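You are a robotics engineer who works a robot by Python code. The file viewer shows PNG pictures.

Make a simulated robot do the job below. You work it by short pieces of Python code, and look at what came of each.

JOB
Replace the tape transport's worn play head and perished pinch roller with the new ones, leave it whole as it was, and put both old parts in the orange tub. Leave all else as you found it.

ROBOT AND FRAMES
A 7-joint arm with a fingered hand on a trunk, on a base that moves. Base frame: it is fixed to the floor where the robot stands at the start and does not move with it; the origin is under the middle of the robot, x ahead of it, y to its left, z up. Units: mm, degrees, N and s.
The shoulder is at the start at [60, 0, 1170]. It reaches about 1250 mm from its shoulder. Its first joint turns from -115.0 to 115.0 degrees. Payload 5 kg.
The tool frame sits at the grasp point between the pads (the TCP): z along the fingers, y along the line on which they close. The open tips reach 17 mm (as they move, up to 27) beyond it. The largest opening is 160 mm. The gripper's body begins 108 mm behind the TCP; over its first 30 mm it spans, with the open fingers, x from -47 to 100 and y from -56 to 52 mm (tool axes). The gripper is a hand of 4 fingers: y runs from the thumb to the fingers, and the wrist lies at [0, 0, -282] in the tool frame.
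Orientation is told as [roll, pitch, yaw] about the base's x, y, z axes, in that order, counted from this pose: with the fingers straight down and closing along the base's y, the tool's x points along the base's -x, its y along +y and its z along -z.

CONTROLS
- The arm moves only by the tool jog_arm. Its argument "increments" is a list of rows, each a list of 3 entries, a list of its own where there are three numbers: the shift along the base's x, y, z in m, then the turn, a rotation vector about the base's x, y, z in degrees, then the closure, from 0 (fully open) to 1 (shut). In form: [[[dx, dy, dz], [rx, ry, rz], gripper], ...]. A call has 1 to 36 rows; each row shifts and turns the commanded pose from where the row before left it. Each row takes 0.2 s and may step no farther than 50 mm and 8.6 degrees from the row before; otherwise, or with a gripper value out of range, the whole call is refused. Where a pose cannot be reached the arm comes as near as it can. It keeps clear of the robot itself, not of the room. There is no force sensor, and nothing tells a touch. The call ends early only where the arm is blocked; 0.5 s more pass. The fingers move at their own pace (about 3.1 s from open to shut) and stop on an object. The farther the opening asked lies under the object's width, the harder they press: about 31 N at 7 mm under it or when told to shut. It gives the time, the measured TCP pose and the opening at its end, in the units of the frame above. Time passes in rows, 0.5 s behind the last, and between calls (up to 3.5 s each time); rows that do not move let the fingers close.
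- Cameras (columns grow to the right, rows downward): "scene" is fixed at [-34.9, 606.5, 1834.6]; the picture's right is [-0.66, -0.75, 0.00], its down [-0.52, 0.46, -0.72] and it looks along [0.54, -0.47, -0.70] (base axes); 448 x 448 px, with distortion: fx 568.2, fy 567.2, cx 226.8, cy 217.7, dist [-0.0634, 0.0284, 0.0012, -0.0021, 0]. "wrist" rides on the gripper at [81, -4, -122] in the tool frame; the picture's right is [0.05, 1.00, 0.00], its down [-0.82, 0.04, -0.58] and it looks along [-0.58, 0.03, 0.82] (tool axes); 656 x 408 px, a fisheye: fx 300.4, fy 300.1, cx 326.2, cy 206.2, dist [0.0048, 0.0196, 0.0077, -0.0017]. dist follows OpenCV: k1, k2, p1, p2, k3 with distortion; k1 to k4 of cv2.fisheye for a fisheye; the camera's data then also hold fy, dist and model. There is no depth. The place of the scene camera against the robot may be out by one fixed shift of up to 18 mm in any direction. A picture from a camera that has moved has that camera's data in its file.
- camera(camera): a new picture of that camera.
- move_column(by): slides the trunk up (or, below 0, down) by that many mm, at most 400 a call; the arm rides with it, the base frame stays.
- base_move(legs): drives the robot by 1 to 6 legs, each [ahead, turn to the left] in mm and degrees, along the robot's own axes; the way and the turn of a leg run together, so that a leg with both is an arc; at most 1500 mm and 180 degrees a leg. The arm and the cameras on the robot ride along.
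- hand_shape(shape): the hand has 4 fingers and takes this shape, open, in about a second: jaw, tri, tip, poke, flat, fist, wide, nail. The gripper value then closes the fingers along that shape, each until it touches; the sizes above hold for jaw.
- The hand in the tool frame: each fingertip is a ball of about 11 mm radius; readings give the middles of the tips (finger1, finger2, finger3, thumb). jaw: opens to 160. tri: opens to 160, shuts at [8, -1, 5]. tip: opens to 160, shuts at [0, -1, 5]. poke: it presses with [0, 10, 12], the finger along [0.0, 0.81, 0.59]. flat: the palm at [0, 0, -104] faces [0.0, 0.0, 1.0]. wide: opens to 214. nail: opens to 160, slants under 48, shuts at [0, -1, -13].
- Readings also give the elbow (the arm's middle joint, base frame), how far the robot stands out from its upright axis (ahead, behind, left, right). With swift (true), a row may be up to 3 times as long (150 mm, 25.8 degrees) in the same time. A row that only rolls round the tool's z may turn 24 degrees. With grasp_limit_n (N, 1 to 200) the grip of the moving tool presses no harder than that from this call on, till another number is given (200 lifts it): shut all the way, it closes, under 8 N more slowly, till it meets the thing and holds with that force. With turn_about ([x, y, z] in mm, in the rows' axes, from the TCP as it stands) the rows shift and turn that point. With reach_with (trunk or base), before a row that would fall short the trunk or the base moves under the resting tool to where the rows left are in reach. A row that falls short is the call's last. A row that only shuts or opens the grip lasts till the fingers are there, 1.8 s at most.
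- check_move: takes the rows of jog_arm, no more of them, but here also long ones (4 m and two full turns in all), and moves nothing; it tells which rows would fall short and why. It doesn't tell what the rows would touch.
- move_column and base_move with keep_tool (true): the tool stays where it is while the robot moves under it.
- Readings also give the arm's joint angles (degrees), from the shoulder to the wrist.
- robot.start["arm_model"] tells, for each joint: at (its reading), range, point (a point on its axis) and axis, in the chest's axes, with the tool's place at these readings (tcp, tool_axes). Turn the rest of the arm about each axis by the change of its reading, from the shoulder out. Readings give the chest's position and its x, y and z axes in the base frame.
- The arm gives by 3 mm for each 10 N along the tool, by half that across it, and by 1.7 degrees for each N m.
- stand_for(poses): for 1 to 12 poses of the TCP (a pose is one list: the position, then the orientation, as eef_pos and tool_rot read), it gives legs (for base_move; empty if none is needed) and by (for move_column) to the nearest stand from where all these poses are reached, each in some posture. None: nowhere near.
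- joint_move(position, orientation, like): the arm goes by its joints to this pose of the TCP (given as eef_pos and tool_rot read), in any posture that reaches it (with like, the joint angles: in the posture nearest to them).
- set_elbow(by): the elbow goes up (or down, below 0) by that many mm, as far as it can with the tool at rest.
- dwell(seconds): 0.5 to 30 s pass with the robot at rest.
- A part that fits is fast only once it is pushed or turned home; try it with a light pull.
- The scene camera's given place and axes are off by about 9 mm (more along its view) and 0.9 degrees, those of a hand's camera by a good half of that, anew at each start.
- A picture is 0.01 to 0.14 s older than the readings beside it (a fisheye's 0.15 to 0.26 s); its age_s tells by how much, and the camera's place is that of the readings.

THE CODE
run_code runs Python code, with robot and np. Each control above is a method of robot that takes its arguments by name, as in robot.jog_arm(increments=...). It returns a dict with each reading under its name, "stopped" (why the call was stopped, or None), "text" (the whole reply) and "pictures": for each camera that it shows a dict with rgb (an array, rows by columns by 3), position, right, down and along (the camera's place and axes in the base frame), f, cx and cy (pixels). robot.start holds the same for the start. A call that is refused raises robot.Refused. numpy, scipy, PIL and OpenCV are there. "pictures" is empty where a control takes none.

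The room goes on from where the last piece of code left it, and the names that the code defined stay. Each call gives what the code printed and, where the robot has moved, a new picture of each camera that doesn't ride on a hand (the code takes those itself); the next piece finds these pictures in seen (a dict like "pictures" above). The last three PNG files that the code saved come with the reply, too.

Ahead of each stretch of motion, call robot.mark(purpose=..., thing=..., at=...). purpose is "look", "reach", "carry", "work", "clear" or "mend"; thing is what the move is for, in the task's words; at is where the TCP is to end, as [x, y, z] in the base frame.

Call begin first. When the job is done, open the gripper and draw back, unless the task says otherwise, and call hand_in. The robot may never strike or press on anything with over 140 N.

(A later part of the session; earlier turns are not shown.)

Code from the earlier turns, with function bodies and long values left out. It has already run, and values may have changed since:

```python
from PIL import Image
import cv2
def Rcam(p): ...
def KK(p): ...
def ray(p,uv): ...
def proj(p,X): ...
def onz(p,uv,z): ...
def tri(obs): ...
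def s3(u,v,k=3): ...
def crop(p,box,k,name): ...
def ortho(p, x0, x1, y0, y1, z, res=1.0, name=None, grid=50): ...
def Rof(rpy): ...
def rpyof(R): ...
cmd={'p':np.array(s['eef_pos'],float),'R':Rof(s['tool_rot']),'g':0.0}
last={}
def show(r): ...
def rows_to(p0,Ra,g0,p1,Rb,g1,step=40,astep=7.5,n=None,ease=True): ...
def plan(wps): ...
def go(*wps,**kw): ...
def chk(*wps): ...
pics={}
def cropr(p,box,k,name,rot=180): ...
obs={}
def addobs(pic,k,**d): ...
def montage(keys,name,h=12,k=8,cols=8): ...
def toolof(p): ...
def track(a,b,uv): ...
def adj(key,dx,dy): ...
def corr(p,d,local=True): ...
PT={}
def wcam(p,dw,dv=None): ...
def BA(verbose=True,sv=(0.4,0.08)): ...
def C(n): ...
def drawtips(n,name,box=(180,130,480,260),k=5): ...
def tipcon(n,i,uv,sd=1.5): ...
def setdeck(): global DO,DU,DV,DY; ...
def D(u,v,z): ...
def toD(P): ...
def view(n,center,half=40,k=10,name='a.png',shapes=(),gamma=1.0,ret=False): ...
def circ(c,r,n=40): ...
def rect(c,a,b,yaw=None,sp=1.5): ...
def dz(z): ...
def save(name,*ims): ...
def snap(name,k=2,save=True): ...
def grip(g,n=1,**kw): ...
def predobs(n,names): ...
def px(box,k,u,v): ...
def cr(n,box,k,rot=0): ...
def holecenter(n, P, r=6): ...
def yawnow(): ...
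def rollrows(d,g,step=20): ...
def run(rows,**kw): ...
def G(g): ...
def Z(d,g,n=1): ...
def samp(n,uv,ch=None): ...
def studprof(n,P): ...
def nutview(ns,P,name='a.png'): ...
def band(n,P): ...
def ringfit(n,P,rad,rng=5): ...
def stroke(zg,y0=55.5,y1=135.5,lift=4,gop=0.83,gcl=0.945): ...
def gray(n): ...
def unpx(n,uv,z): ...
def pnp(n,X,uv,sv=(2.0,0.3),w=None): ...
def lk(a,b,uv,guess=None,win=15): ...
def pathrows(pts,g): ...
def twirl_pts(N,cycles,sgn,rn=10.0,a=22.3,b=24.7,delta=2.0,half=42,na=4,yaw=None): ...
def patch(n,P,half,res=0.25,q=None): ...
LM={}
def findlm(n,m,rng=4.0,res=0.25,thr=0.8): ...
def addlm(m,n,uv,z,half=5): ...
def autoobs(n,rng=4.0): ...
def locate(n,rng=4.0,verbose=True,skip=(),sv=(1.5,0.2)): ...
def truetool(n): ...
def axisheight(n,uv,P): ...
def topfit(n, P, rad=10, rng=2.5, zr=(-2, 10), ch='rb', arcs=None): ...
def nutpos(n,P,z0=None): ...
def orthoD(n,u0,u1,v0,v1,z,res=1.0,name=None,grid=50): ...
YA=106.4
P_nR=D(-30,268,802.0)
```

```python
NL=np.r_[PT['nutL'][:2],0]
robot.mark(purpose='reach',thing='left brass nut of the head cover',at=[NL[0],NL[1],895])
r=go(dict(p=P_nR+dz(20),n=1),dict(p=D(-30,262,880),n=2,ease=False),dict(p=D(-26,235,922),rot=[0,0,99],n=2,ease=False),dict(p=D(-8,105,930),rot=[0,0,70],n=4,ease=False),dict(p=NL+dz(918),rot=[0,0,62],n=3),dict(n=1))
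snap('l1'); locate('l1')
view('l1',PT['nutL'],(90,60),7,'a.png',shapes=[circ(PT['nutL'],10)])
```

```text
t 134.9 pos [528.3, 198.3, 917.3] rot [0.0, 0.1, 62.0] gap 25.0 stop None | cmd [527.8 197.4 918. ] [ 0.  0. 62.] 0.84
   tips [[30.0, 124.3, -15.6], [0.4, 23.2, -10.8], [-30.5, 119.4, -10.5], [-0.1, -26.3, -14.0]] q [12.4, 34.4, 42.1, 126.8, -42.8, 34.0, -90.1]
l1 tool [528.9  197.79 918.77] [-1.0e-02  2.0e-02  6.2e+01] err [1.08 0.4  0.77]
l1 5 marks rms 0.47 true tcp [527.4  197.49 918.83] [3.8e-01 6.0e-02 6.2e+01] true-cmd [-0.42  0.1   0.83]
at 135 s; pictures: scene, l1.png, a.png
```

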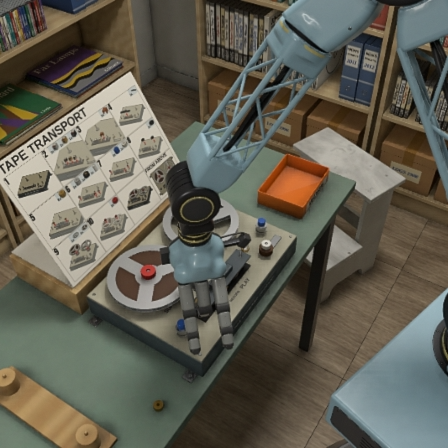

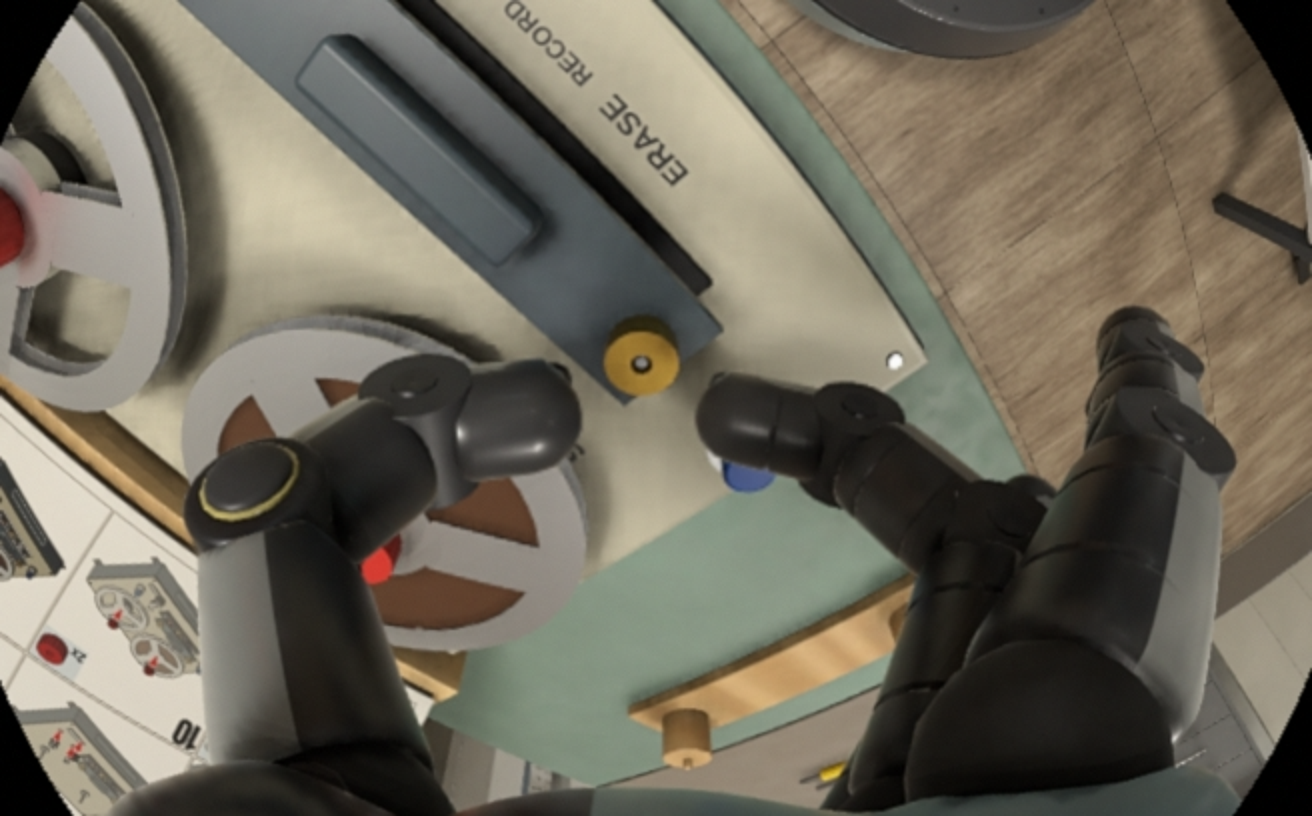

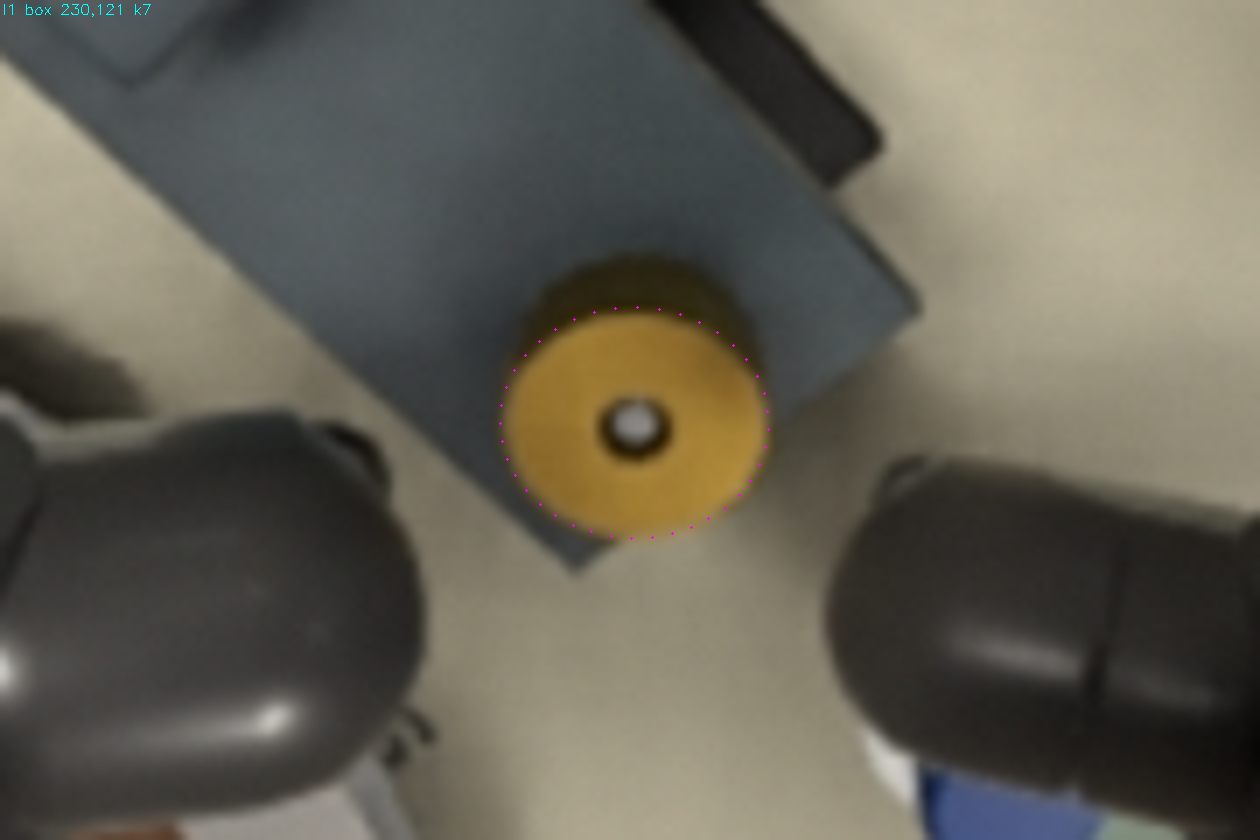

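```python
r=go(dict(p=NL+dz(895),n=4))
robot.mark(purpose='work',thing='left brass nut: unscrew',at=list(NL+dz(896)))
r=run(G(0.945)+rollrows(YA-62,0.945,15)+G(0.86))
snap('l2'); locate('l2'); z0=topfit('l2',PT['nutL']); print(z0)
r=run(pathrows(twirl_pts(NL+dz(895.3),2,+1,a=21.8,b=23.6,delta=6.0,half=65,na=5),0.86))
snap('l3',save=False); locate('l3'); print(topfit('l3',PT['nutL']))
nutview(['l2','l3'],PT['nutL'])
```

```text
t 136.2 pos [527.1, 197.4, 893.7] rot [0.0, 0.1, 61.9] gap 25.0 stop None | cmd [527.8 197.4 895. ] [ 0.  0. 62.] 0.84
   tips [[30.0, 124.3, -15.6], [0.4, 23.2, -10.8], [-30.5, 119.4, -10.5], [-0.1, -26.3, -14.0]] q [10.2, 36.4, 39.3, 126.9, -45.6, 31.8, -87.8]
t 138.8 pos [527.2, 197.0, 893.5] rot [0.1, 0.2, 106.2] gap 21.1 stop None | cmd [527.8 197.4 895. ] [  0.    0.  106.4] 0.86
   tips [[30.2, 111.1, -3.9], [0.0, 20.0, -12.1], [-30.3, 102.8, 1.2], [-0.6, -24.6, -15.2]] q [18.0, 41.2, 49.5, 126.9, -55.6, 37.6, -123.7]
l2 tool [527.89 197.35 894.77] [-8.000e-02  9.000e-02  1.063e+02] err [ 0.07 -0.05 -0.23]
l2 4 marks rms 0.27 true tcp [528.06 197.07 894.69] [0.0000e+00 5.0000e-02 1.0631e+02] true-cmd [ 0.24 -0.33 -0.31]
908.84
t 144.7 pos [527.5, 196.8, 894.5] rot [0.2, 0.2, 106.2] gap 22.0 stop None | cmd [527.8 197.4 895.3] [  0.    0.  106.4] 0.86
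   tips [[30.0, 124.0, -13.9], [0.1, 22.1, -11.5], [-30.5, 123.8, -14.1], [0.0, -22.8, -13.6]] q [17.7, 40.7, 48.9, 127.0, -54.9, 37.2, -124.4]
l3 tool [527.45 195.63 895.  ] [-4.0000e-02  1.4000e-01  1.0629e+02] err [-0.36 -1.77 -0.3 ]
l3 5 marks rms 0.33 true tcp [527.37 196.14 895.31] [-1.0000e-02 -1.0000e-01  1.0642e+02] true-cmd [-0.45 -1.25  0.01]
908.99
at 145 s; pictures: scene, l2.png, a.png
```

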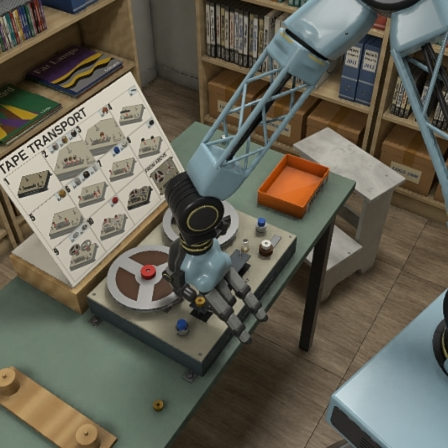

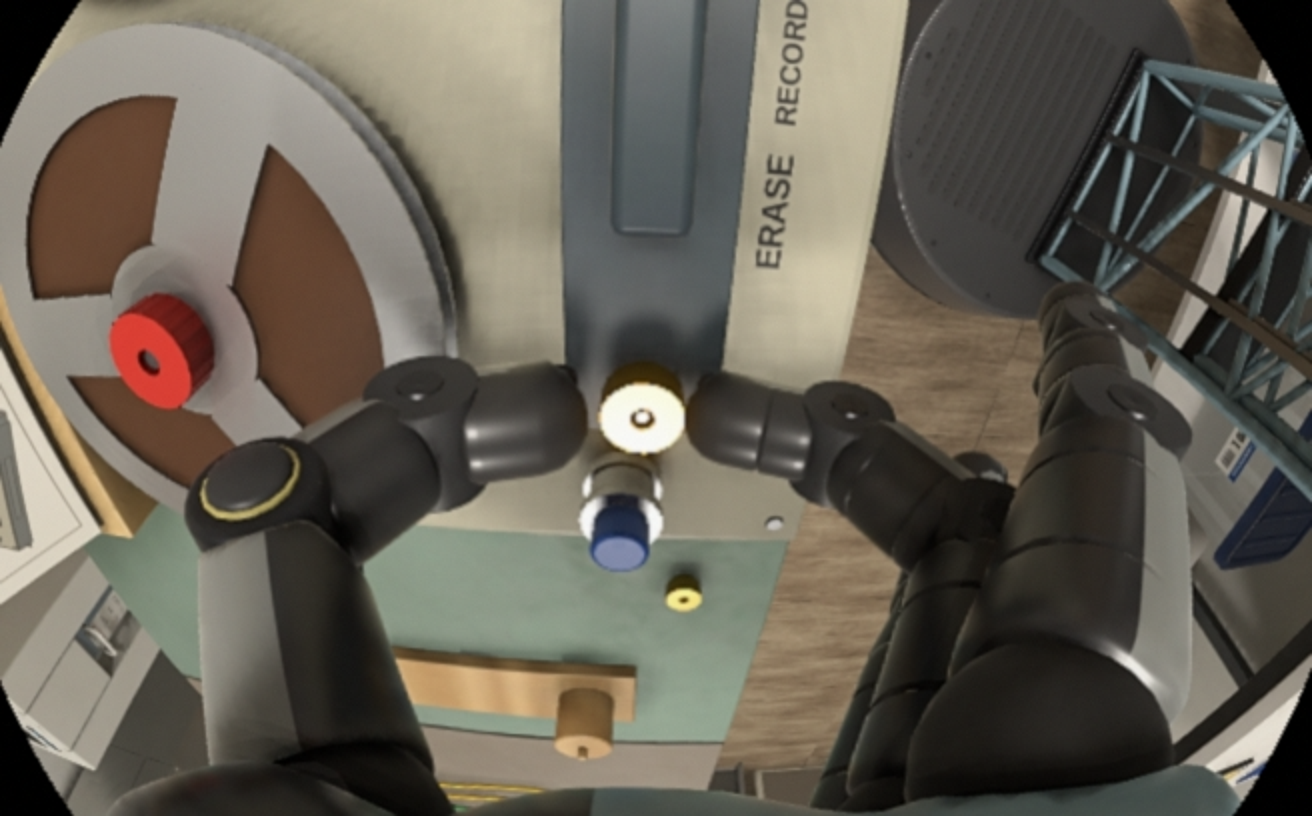

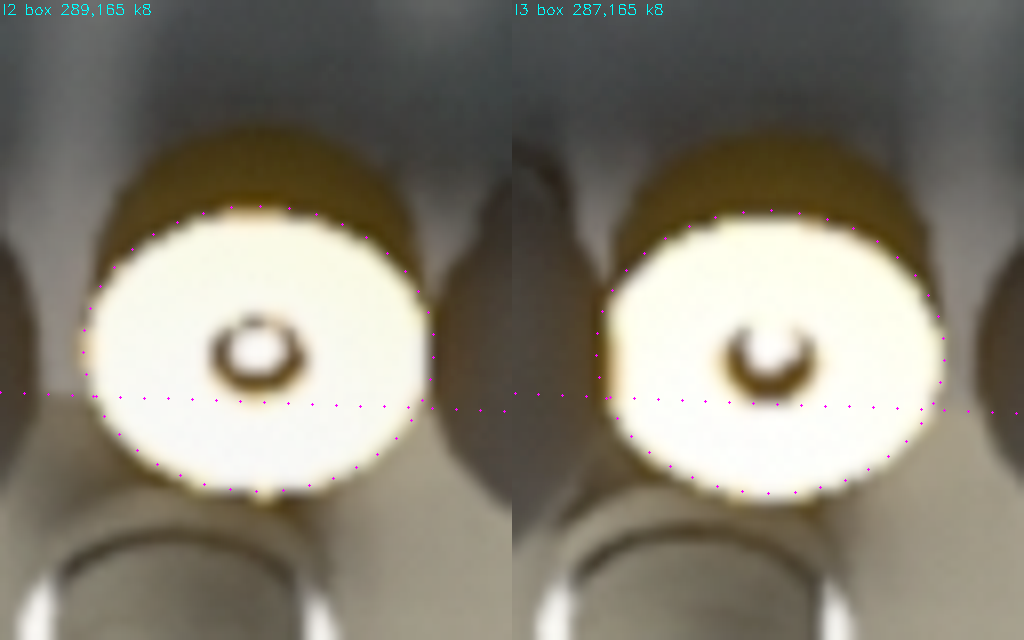

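```python
obs[('l1','nutL')]=ringfit('l1',PT['nutL'],2.6)[0]; obs[('l2','nutL')]=ringfit('l2',PT['nutL'],2.6)[0]
LM.pop('nutL')
obs[('l2','redL')]=np.array(s3(149,359,2)); obs[('l2','scFL')]=np.array(s3(774,523,2)); obs[('l1','scFL')]=np.array(s3(894,360,2)); obs[('l2','blueL')]=np.array(s3(619,552,2))
addlm('rl1','l2',s3(176,98,2),888,5); addlm('rl2','l2',s3(269,146,2),888,5); addlm('rl3','l2',s3(233,286,2),888,5); addlm('rl4','l2',s3(35,299,2),888,5)
addlm('tE1','l2',s3(769,255,2),861.3,6); addlm('tSE','l2',s3(779,175,2),861.3,6); addlm('tRE','l2',s3(788,108,2),861.3,6)
LM['redL']['refs'].append('l2'); LM['scFL']['refs']+=['l2','l1']; LM['blueL']=dict(half=9,refs=['l2'])
for m in ['tER','rw3']: 
    LM.pop(m); 
montage([k for k in obs if k[0] in('l1','l2')],'a.png',cols=7)
for n in ['l1','l2','l3','w2','w3','w11','w17','w22']: 
    for m in ['rl1','rl2','rl3','rl4','tE1','tSE','tRE','redL','scFL','blueL','tRD']:
        if (n,m) not in obs:
            u=findlm(n,m,3)
            if u is not None: obs[(n,m)]=u
BA(verbose=False,sv=(0.8,0.12)); setdeck()
for n in ['l1','l2','l3']: locate(n); print(topfit(n,PT['nutL']))
print(PT['nutL'],PT['nutR'])
```

```text
wrist [ 2.59  2.95 -1.79  0.03  0.1   0.24] sd [0.36 0.45 0.87 0.06 0.09 0.1 ] tool shift [-1.24  2.65 -3.17]
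scene [-4.86  4.84  3.54 -0.48 -0.24  0.09]
rms 0.1432505506800644
bad {('w17', 'bpRB'): [0.0, -0.8]}
l1 8 marks rms 0.28 true tcp [527.76 197.7  918.05] [1.200e-01 1.000e-02 6.195e+01] true-cmd [-0.06  0.3   0.05]
909.15
l2 10 marks rms 0.08 true tcp [528.15 197.   894.58] [-1.0000e-01  1.5000e-01  1.0629e+02] true-cmd [ 0.33 -0.39 -0.42]
909.0
l3 10 marks rms 0.07 true tcp [527.38 196.31 895.45] [-5.0000e-02  7.0000e-02  1.0631e+02] true-cmd [-0.44 -1.09  0.15]
909.75
[528.09435478 197.18688236 908.54741346] [572.04038582  47.00225007 908.58260202]
at 145 s; pictures: a.png
```

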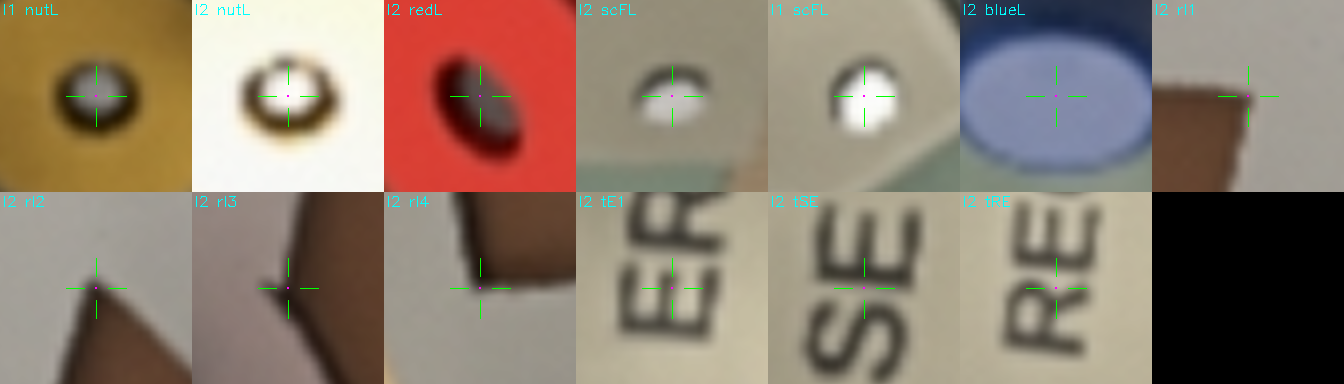

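```python
def twirl(Nxy,z0,z1,cycles,sgn,g=0.86,**kw):
    pts=twirl_pts(np.r_[Nxy[:2],0],cycles,sgn,**kw)
    zs=np.linspace(z0,z1,len(pts)); return run(pathrows([np.r_[p[:2],z] for p,z in zip(pts,zs)],g))
TW=dict(a=21.8,b=23.4,delta=6.0,half=65,na=5)
NL=np.r_[PT['nutL'][:2],0]
r=twirl(NL,895.3,896.5,6,+1,**TW)
snap('l4',save=False); locate('l4'); print(topfit('l4',PT['nutL']))
nutview(['l3','l4'],PT['nutL'])
```

```text
t 161.3 pos [526.1, 196.1, 895.1] rot [0.2, 0.2, 106.2] gap 20.5 stop None | cmd [528.1 197.2 896.5] [  0.    0.  106.4] 0.86
   tips [[30.0, 124.0, -13.9], [0.0, 21.7, -12.0], [-30.5, 123.8, -14.1], [0.6, -23.0, -13.2]] q [18.2, 41.2, 49.5, 127.0, -55.6, 37.6, -123.7]
l4 tool [527.28 195.65 894.91] [-4.0000e-02  1.3000e-01  1.0627e+02] err [-0.81 -1.54 -1.59]
l4 10 marks rms 0.07 true tcp [527.53 196.08 895.26] [-3.0000e-02  7.0000e-02  1.0626e+02] true-cmd [-0.56 -1.11 -1.24]
912.25
at 161 s; pictures: scene, a.png
```

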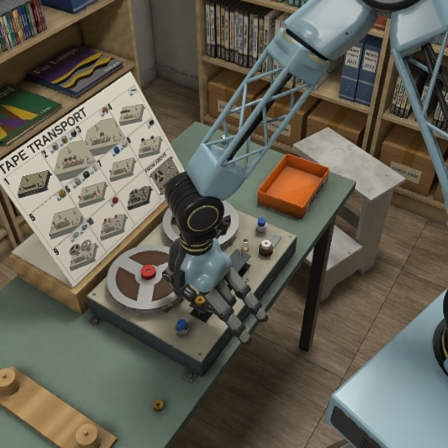

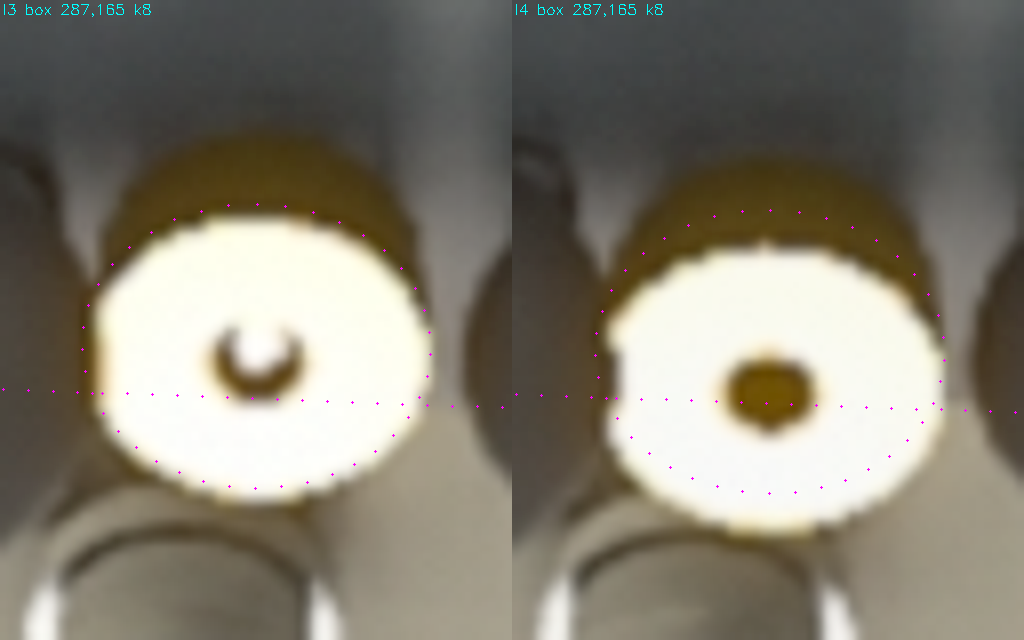

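```python
r=run(pathrows([NL+dz(896.3)],0.86)+G(0.96)+Z(3.5,0.96,1)+rollrows(42,0.96,14))
snap('l5',save=False); locate('l5'); print(topfit('l5',PT['nutL']))
nutview(['l4','l5'],PT['nutL']+dz(3.3))
```

```text
t 163.7 pos [527.3, 195.8, 897.4] rot [0.2, 0.1, 148.6] gap 13.2 stop None | cmd [528.1 197.2 899.8] [  0.    0.  148.4] 0.96
   tips [[30.0, 98.3, 4.1], [0.4, 17.4, -11.8], [-30.0, 97.9, 3.7], [-0.1, -18.7, -15.1]] q [23.8, 46.0, 57.5, 126.8, -61.7, 43.6, -161.3]
l5 tool [527.14 196.11 897.99] [ 1.5000e-01 -1.2000e-01  1.4858e+02] err [-0.96 -1.07 -1.81]
l5 too few marks []
918.35
at 164 s; pictures: scene, a.png
```

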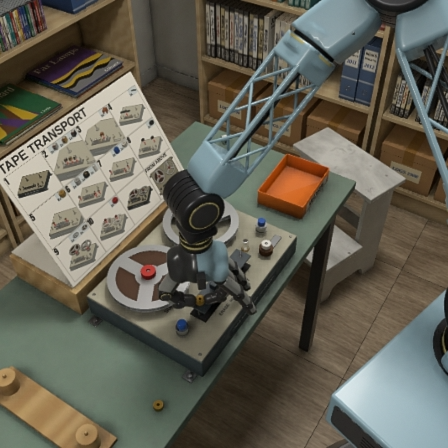

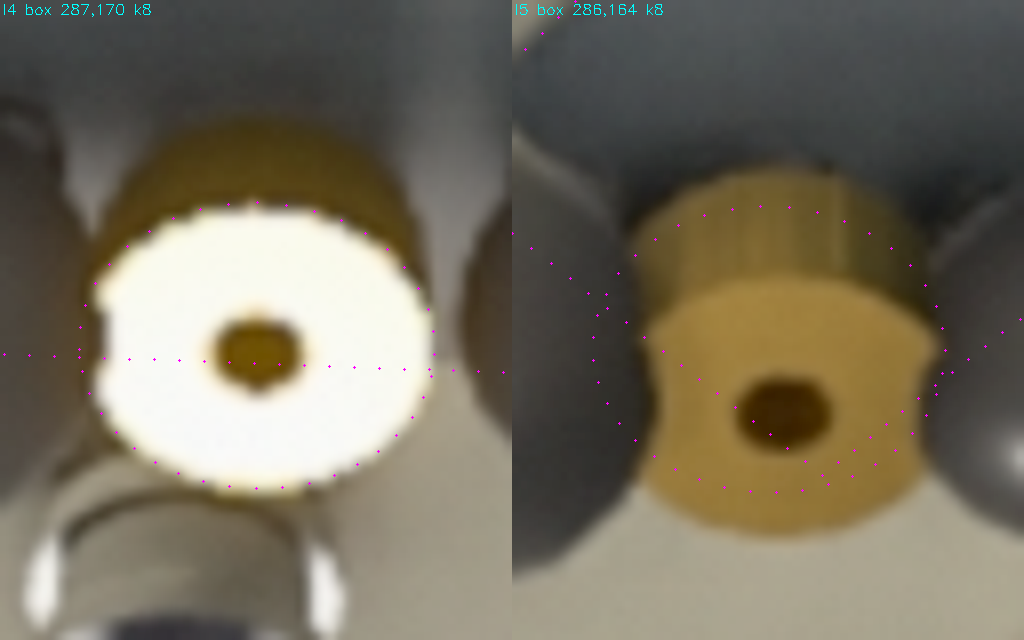

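```python
P_nL=D(-30,312,798.7)
robot.mark(purpose='carry',thing='left brass nut to the table beside the deck',at=list(P_nL))
r=go(dict(p=NL+dz(915),n=4,ease=False))
snap('l6'); view('l6',cmd['p']+dz(16),(60,50),7,'a.png',gamma=.8)
```

```text
t 164.8 pos [528.3, 197.6, 913.1] rot [0.1, 0.1, 148.5] gap 13.2 stop None | cmd [528.1 197.2 915. ] [  0.    0.  148.4] 0.96
   tips [[30.0, 98.3, 4.1], [0.4, 17.4, -11.8], [-30.0, 97.9, 3.7], [-0.1, -18.7, -15.1]] q [24.9, 44.9, 59.1, 126.7, -59.8, 44.6, -162.7]
l6 tool [528.55 196.15 913.03] [ 1.4000e-01 -8.0000e-02  1.4852e+02] err [ 0.45 -1.04 -1.97]
at 165 s; pictures: scene, l6.png, a.png
```

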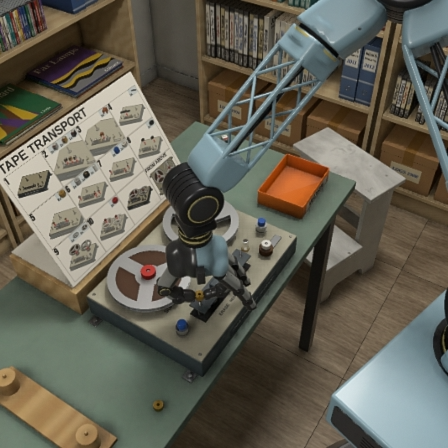

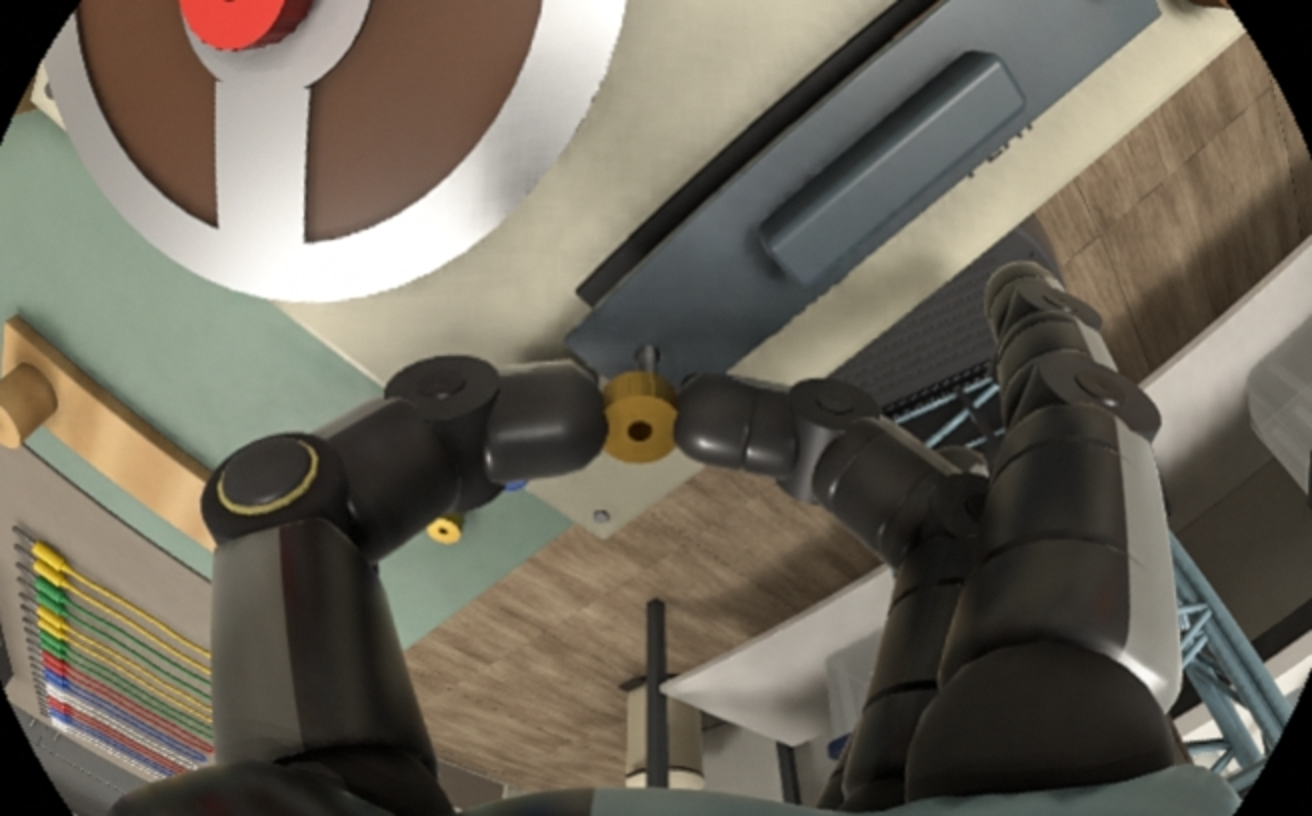

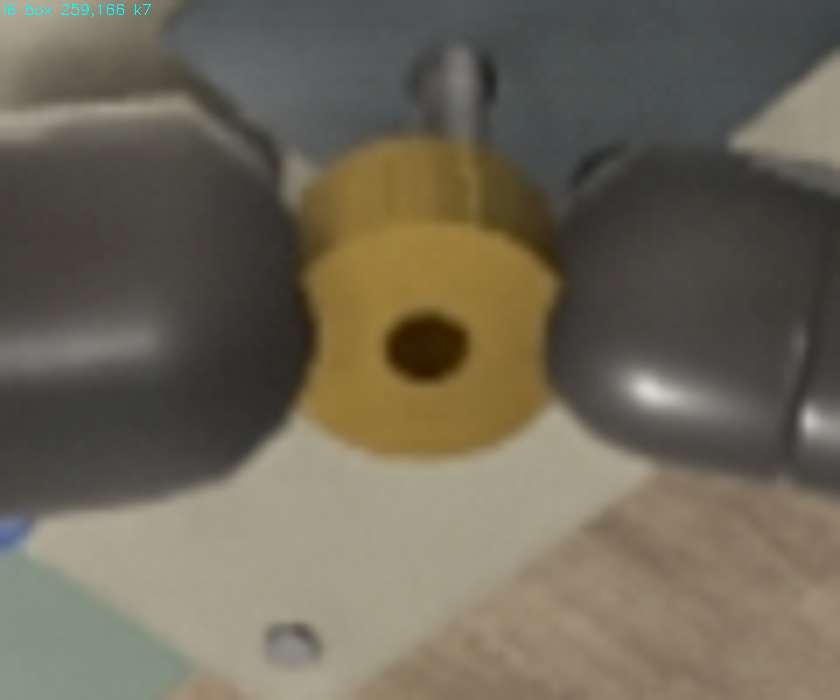

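```python
r=go(dict(p=D(-8,105,930),rot=[0,0,140],n=2,ease=False),dict(p=D(-28,255,925),rot=[0,0,YA+3],n=5,ease=False),dict(p=D(-30,305,880),rot=[0,0,YA],n=2,ease=False),dict(p=D(-30,312,815),n=2,ease=False),dict(p=P_nL,n=4,ease=False))
snap('n4',save=False)
robot.mark(purpose='clear',thing='left brass nut on the table',at=list(P_nL+dz(30)))
r=run(G(0.90)+G(0.84)); snap('n5')
save('a.png',view('n4',P_nL+dz(12),(60,50),6,gamma=.8,ret=True),view('n5',P_nL+dz(12),(60,50),6,gamma=.8,ret=True))
```

```text
t 168.1 pos [434.4, 413.9, 798.4] rot [0.0, -0.1, 106.6] gap 13.3 stop None | cmd [433.7 413.1 798.7] [  0.    0.  106.4] 0.96
   tips [[29.9, 95.7, 4.8], [1.0, 16.8, -12.0], [-29.4, 97.0, 3.0], [-0.3, -20.4, -13.3]] q [-16.3, 51.6, 38.6, 118.7, -62.9, 33.4, -95.3]
n4 tool [433.12 413.08 798.09] [-7.000e-02  7.000e-02  1.067e+02] err [-0.53 -0.03 -0.61]
t 169.6 pos [433.2, 413.8, 798.1] rot [0.0, -0.1, 106.6] gap 29.4 stop None | cmd [433.7 413.1 798.7] [  0.    0.  106.4] 0.84
   tips [[29.7, 123.2, -14.7], [0.6, 25.3, -12.9], [-30.2, 123.1, -14.1], [-0.8, -28.5, -14.0]] q [-16.3, 51.5, 38.6, 118.8, -62.9, 33.3, -95.2]
n5 tool [432.77 413.29 798.67] [-5.0000e-02 -5.0000e-02  1.0658e+02] err [-0.88  0.17 -0.03]
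at 170 s; pictures: scene, n5.png, a.png
```

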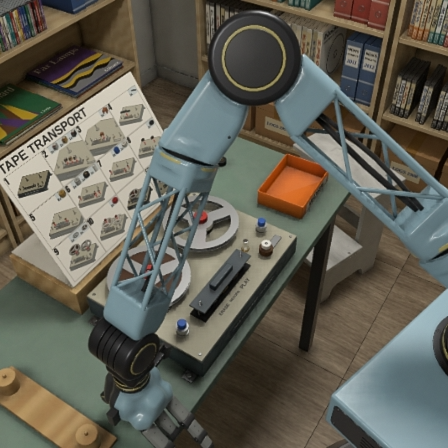

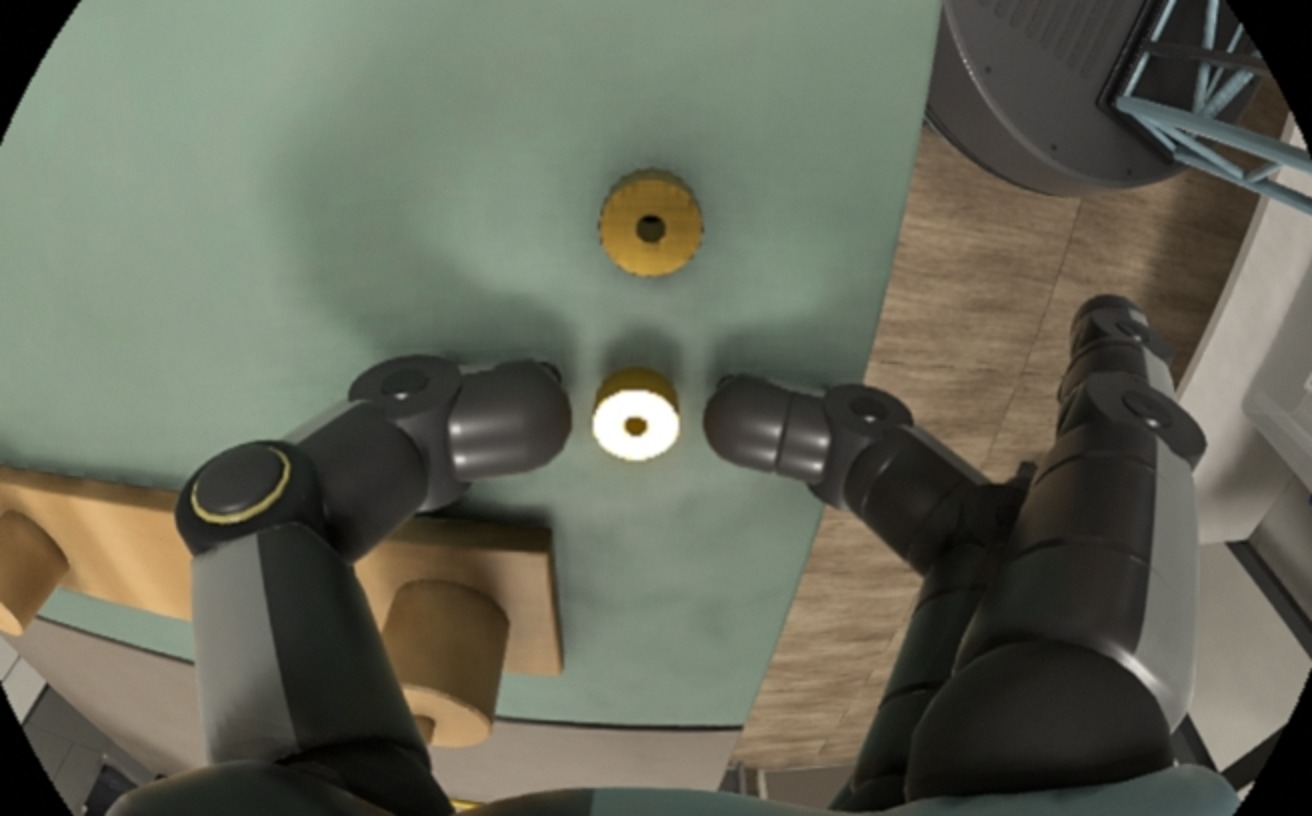

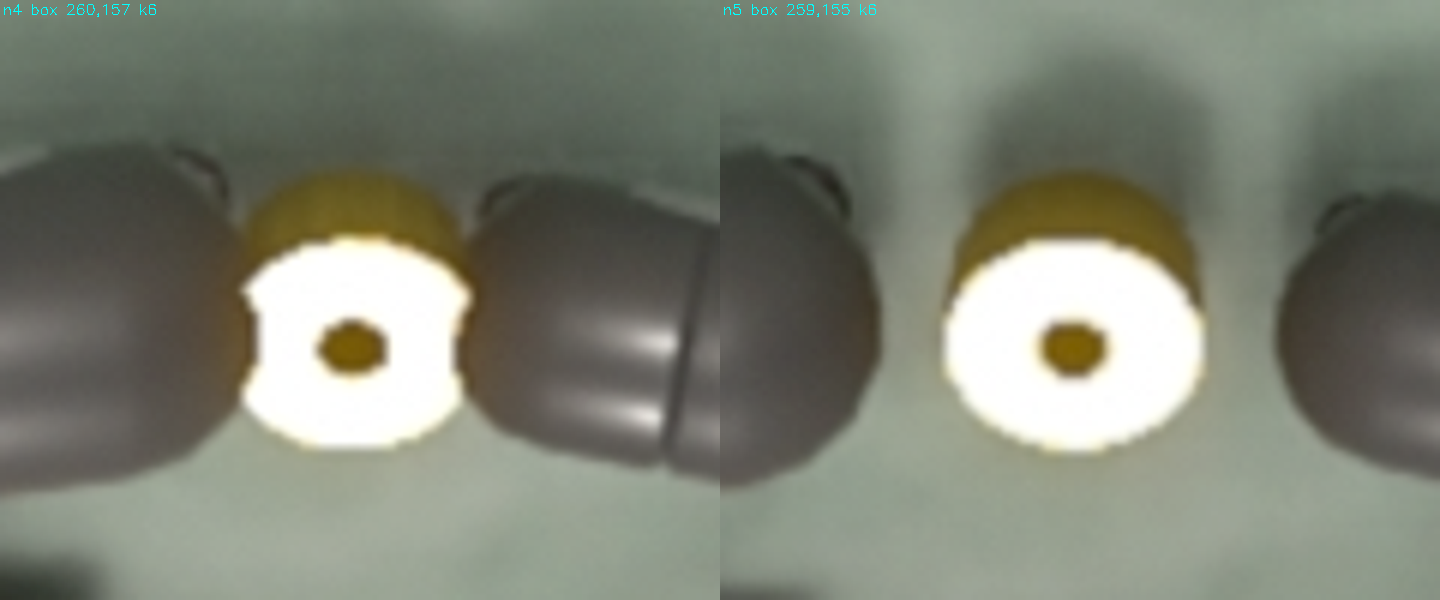

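```python
for uv in [(620,722),(741,727),(820,515),(940,10),(552,530),(562,672)]: print(uv,np.round(toD(unpx('n5',s3(*uv,2),800.5)),1))
print('nuts',[np.round(toD(unpx('n5',s3(*uv,2),813)),1) for uv in [(651,229),(636,426)]], np.round(toD(unpx('n3',px((259,163),6,357,293),813)),1))
sh=[rect(D(0,0,910.5),10,66),rect(D(0,0,908.5),14,70),rect(D(0,0,895.5),14,70),rect(D(0,0,895.5),37,184)]
save('a.png',view('l1',D(0,0,905),(75,70),6,shapes=sh,ret=True,gamma=.8),view('w11',D(0,0,905),(40,70),6,shapes=sh,ret=True,gamma=.8))
chk(dict(p=D(-38,465,900)),dict(p=D(-38,465,798)))
```

```text
(620, 722) [-28.  493.4 800.5]
(741, 727) [-84.9 498.5 800.5]
(820, 515) [-85.4 354.1 800.5]
(940, 10) [-85.9 217.8 800.5]
(552, 530) [ -6.  363.8 800.5]
(562, 672) [ -4.2 448.3 800.5]
nuts [array([-30.6, 267.9, 813. ]), array([-29.6, 314.5, 813. ])] [-29.8 268.2 813. ]
10 every row is in reach
fingertips at the last pose, as now bent (base frame): [[273.0, 495.0, 810.0], [358.0, 551.0, 808.0], [256.0, 552.0, 810.0], [409.0, 566.0, 810.0]]
at 170 s; pictures: scene, a.png
```

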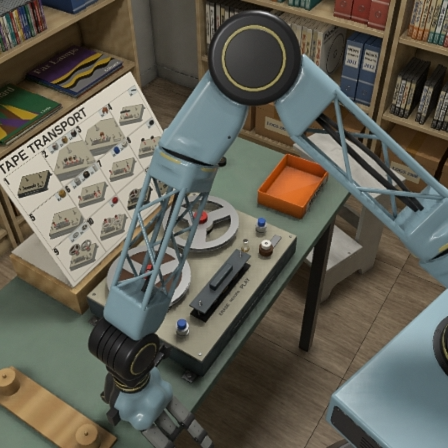

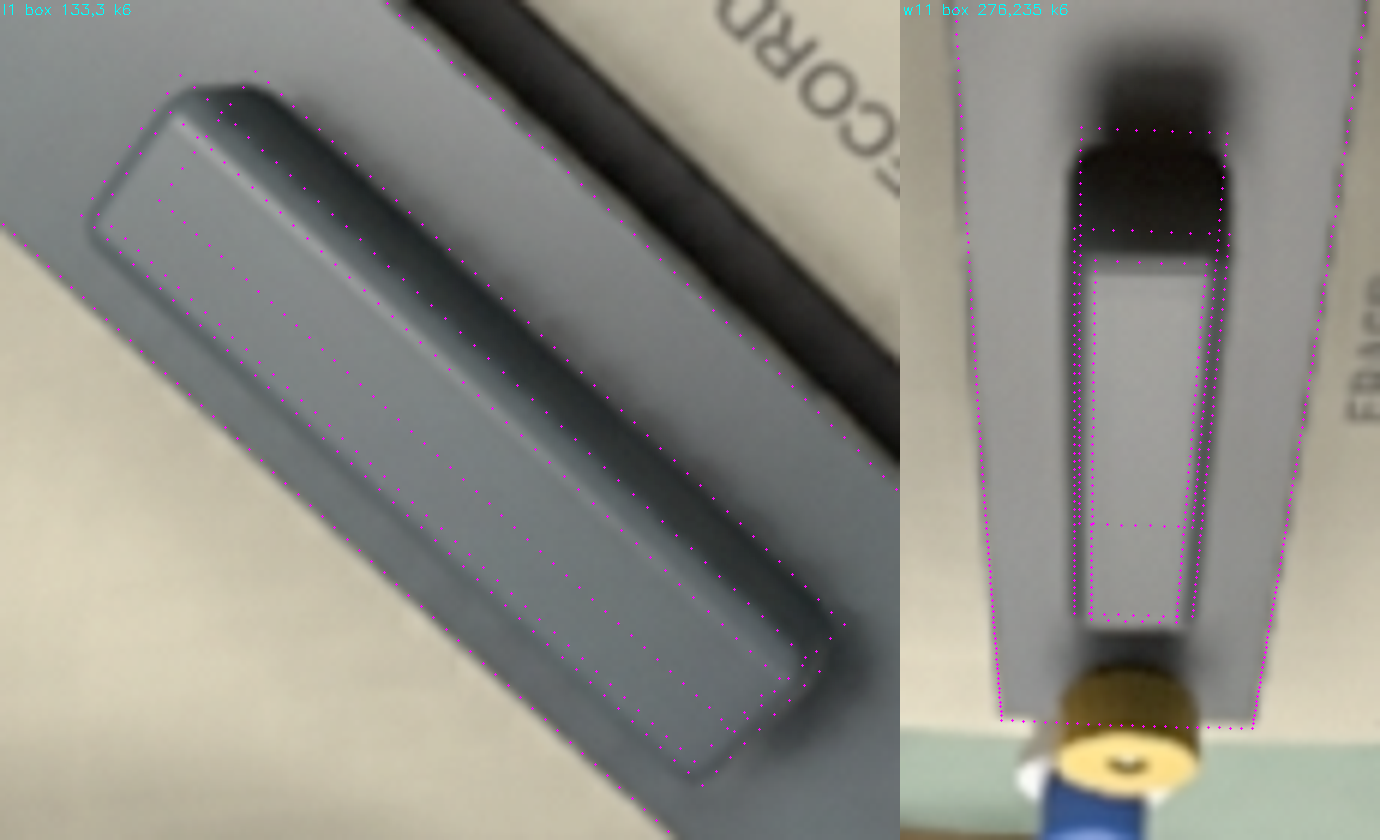

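```python
H=D(0,0,0)
robot.mark(purpose='reach',thing='head cover by its handle',at=list(H+dz(894.5)))
r=go(dict(p=P_nL+dz(20),n=1),dict(p=D(-30,300,880),n=2,ease=False),dict(p=D(-27,255,925),n=2,ease=False),dict(p=D(-5,40,932),g=0.85,n=5,ease=False),dict(p=H+dz(918),n=3),dict(n=1))
snap('c1'); locate('c1')
sh=[rect(D(0,0,912),11,67),rect(D(0,0,895.5),37,184),circ(D(0,-78.3,908),2.2,12),circ(D(0,78.3,908),2.2,12)]
view('c1',D(0,-10,905),(60,150),4,'a.png',shapes=sh,gamma=.8)
```

```text
t 172.8 pos [549.6, 123.9, 916.0] rot [0.0, -0.2, 106.7] gap 25.9 stop None | cmd [550.1 122.1 918. ] [  0.    0.  106.4] 0.85
   tips [[30.1, 124.0, -14.6], [0.1, 24.6, -11.8], [-29.8, 124.2, -14.7], [0.0, -25.1, -14.0]] q [28.6, 39.0, 51.6, 127.3, -52.2, 38.5, -135.5]
c1 tool [550.19 122.47 915.92] [-9.0000e-02 -9.0000e-02  1.0662e+02] err [ 0.12  0.37 -2.08]
c1 too few marks []
at 173 s; pictures: scene, c1.png, a.png
```

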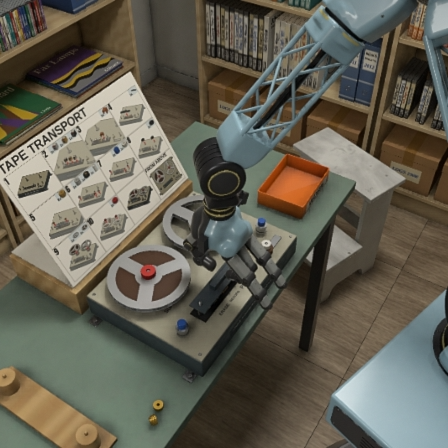

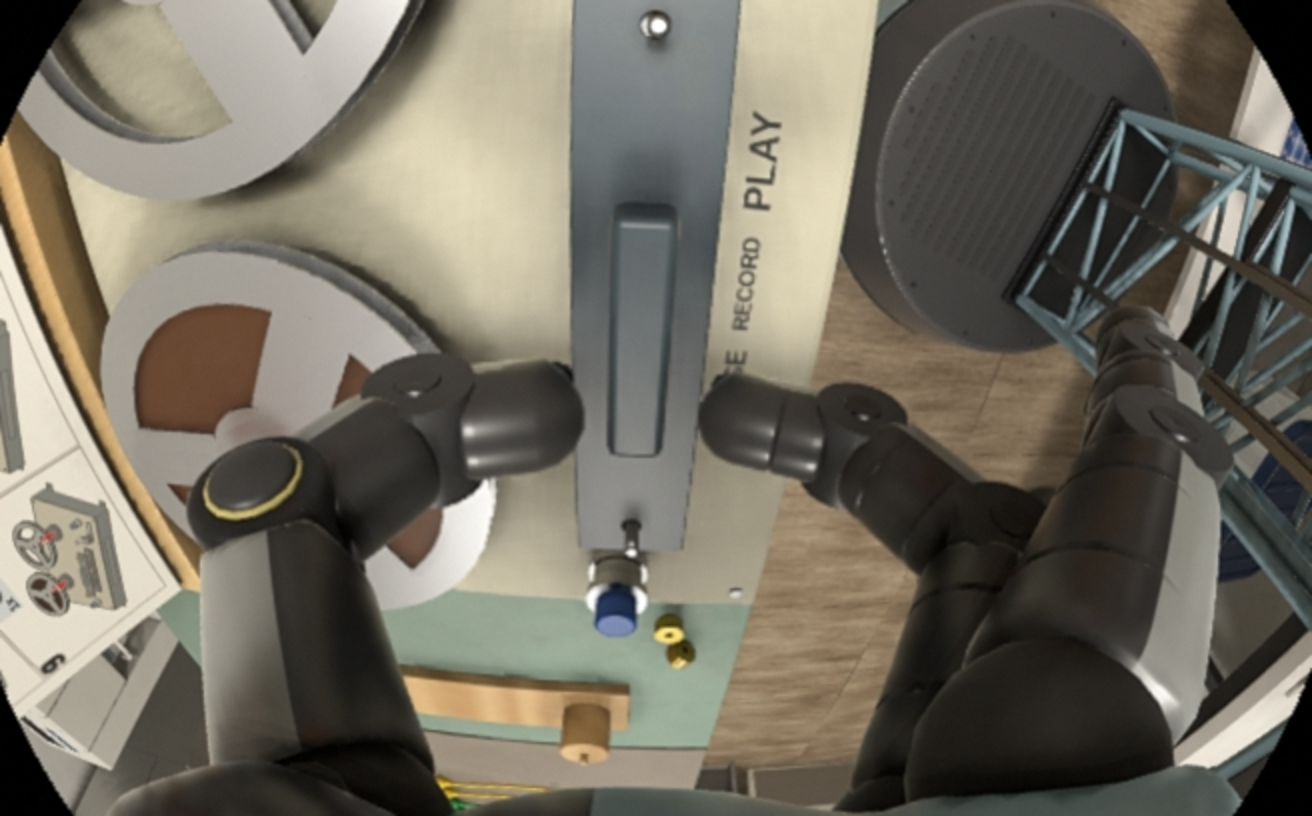

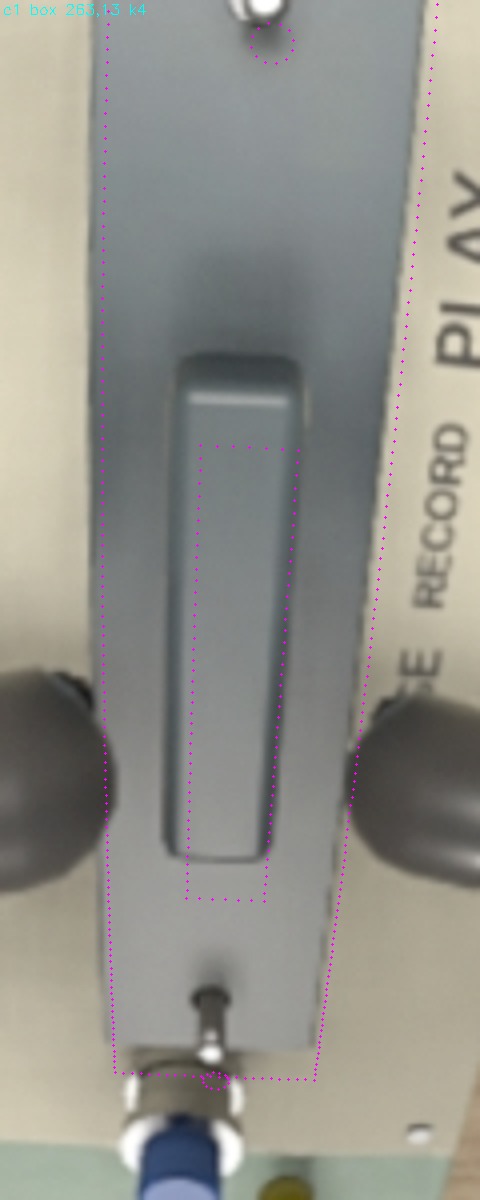

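```python
print(last['text'])
pics['S2']=dict(robot.camera(camera='scene')['pictures']['scene'])
snap('c2',save=False)
ks=['redL','blueL','scFL','scBL','tc','roller']
print({m:np.round(lk('S0','S2',[obs[('S0',m)]],win=11)[0]-obs[('S0',m)],2).tolist() for m in ks})
print(np.round(lk('c1','c2',[(328,12),(368,296),(135,156)])-[(328,12),(368,296),(135,156)],2))
locate('c2',rng=10,sv=(8,0.5))
save('a.png',view('S2',D(-35,295,808),(22,22),14,ret=True),view('c2',D(-35,295,808),(22,22),14,ret=True))
```

```text
t: 172.8
eef_pos: [549.6, 123.9, 916.0]
tool_rot: [0.0, -0.2, 106.7]
finger_gap: 25.9
shape: nail
fingertips: [[30.1, 124.0, -14.6], [0.1, 24.6, -11.8], [-29.8, 124.2, -14.7], [0.0, -25.1, -14.0]]
joint angles: [28.6, 39.0, 51.6, 127.3, -52.2, 38.5, -135.5]
elbow: [370.6, -130.7, 1542.5]
joints allow a turn about the tool's z of: [360.0, -50.0]
trunk travel left (down, up): [-525.0, 465.0]
robot x, y, heading: [3.5, 2.4, 0.1]
stands out: [640.0, 310.0, 350.0, 350.0]
chest position: [-0.4, -0.2, 1170.2]
chest axes: [[1.0, 0.0, -0.0001], [0.0, 1.0, 0.0], [0.0001, 0.0, 1.0]]
c2 tool [550.19 122.47 915.92] [-9.0000e-02 -9.0000e-02  1.0662e+02] err [ 0.12  0.37 -2.08]
{'redL': [0.01, 0.01], 'blueL': [3.17, -28.56], 'scFL': [5.72, -17.56], 'scBL': [-0.01, 0.01], 'tc': [0.02, -0.02], 'roller': [-10.29, -18.42]}
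[[ 0.01  0.  ]
 [ 0.02  0.02]
 [-0.1   0.08]]
c2 11 marks rms 0.19 true tcp [547.68 126.85 917.35] [-1.0000e-01 -1.8000e-01  1.0666e+02] true-cmd [-2.39  4.75 -0.65]
at 173 s; pictures: a.png
```

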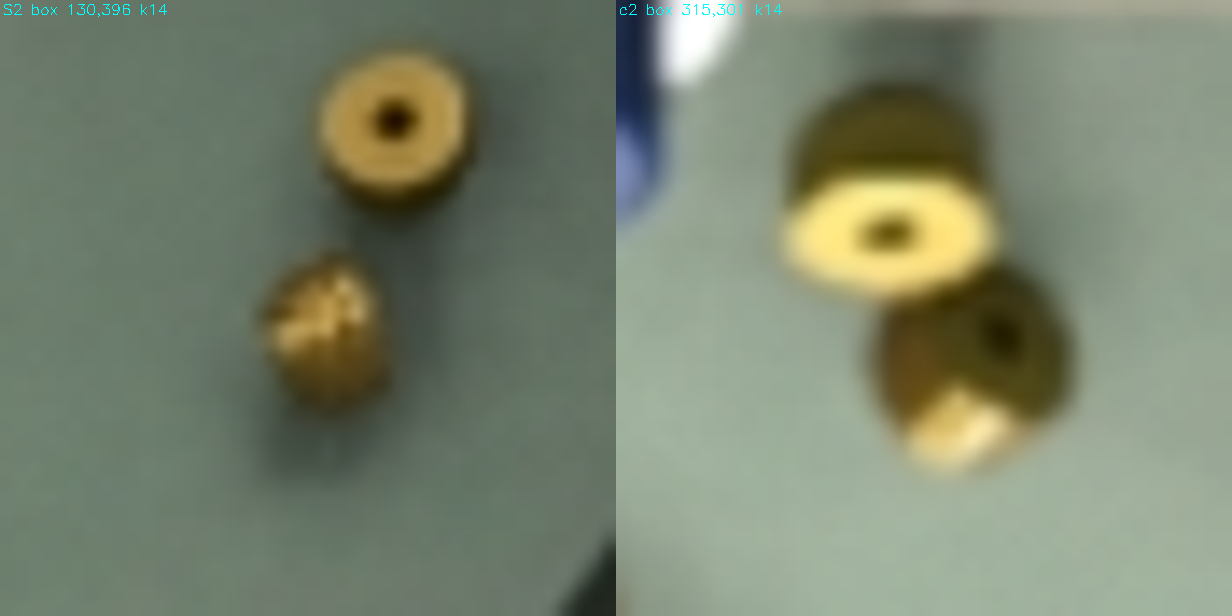

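```python
r=robot.dwell(seconds=0.5); show(r)
snap('c3',save=False); locate('c3',rng=10,sv=(8,0.5))
pics['S3']=dict(robot.camera(camera='scene')['pictures']['scene'])
save('a.png',view('S3',D(-35,295,808),(22,22),14,ret=True),view('c3',D(-35,295,808),(22,22),14,ret=True))
```

```text
t 173.3 pos [549.5, 124.3, 916.2] rot [0.0, -0.1, 106.6] gap 25.9 stop None | cmd [550.1 122.1 918. ] [  0.    0.  106.4] 0.85
   tips [[30.1, 124.0, -14.6], [0.1, 24.6, -11.8], [-29.8, 124.2, -14.7], [0.0, -25.1, -14.0]] q [28.5, 39.0, 51.5, 127.3, -52.3, 38.5, -135.3]
c3 tool [550.08 122.83 916.09] [ -0.14   0.   106.58] err [ 0.01  0.73 -1.91]
c3 11 marks rms 0.17 true tcp [549.22 123.3  915.9 ] [-9.0000e-02 -1.1000e-01  1.0657e+02] true-cmd [-0.84  1.2  -2.1 ]
at 173 s; pictures: scene, a.png
```

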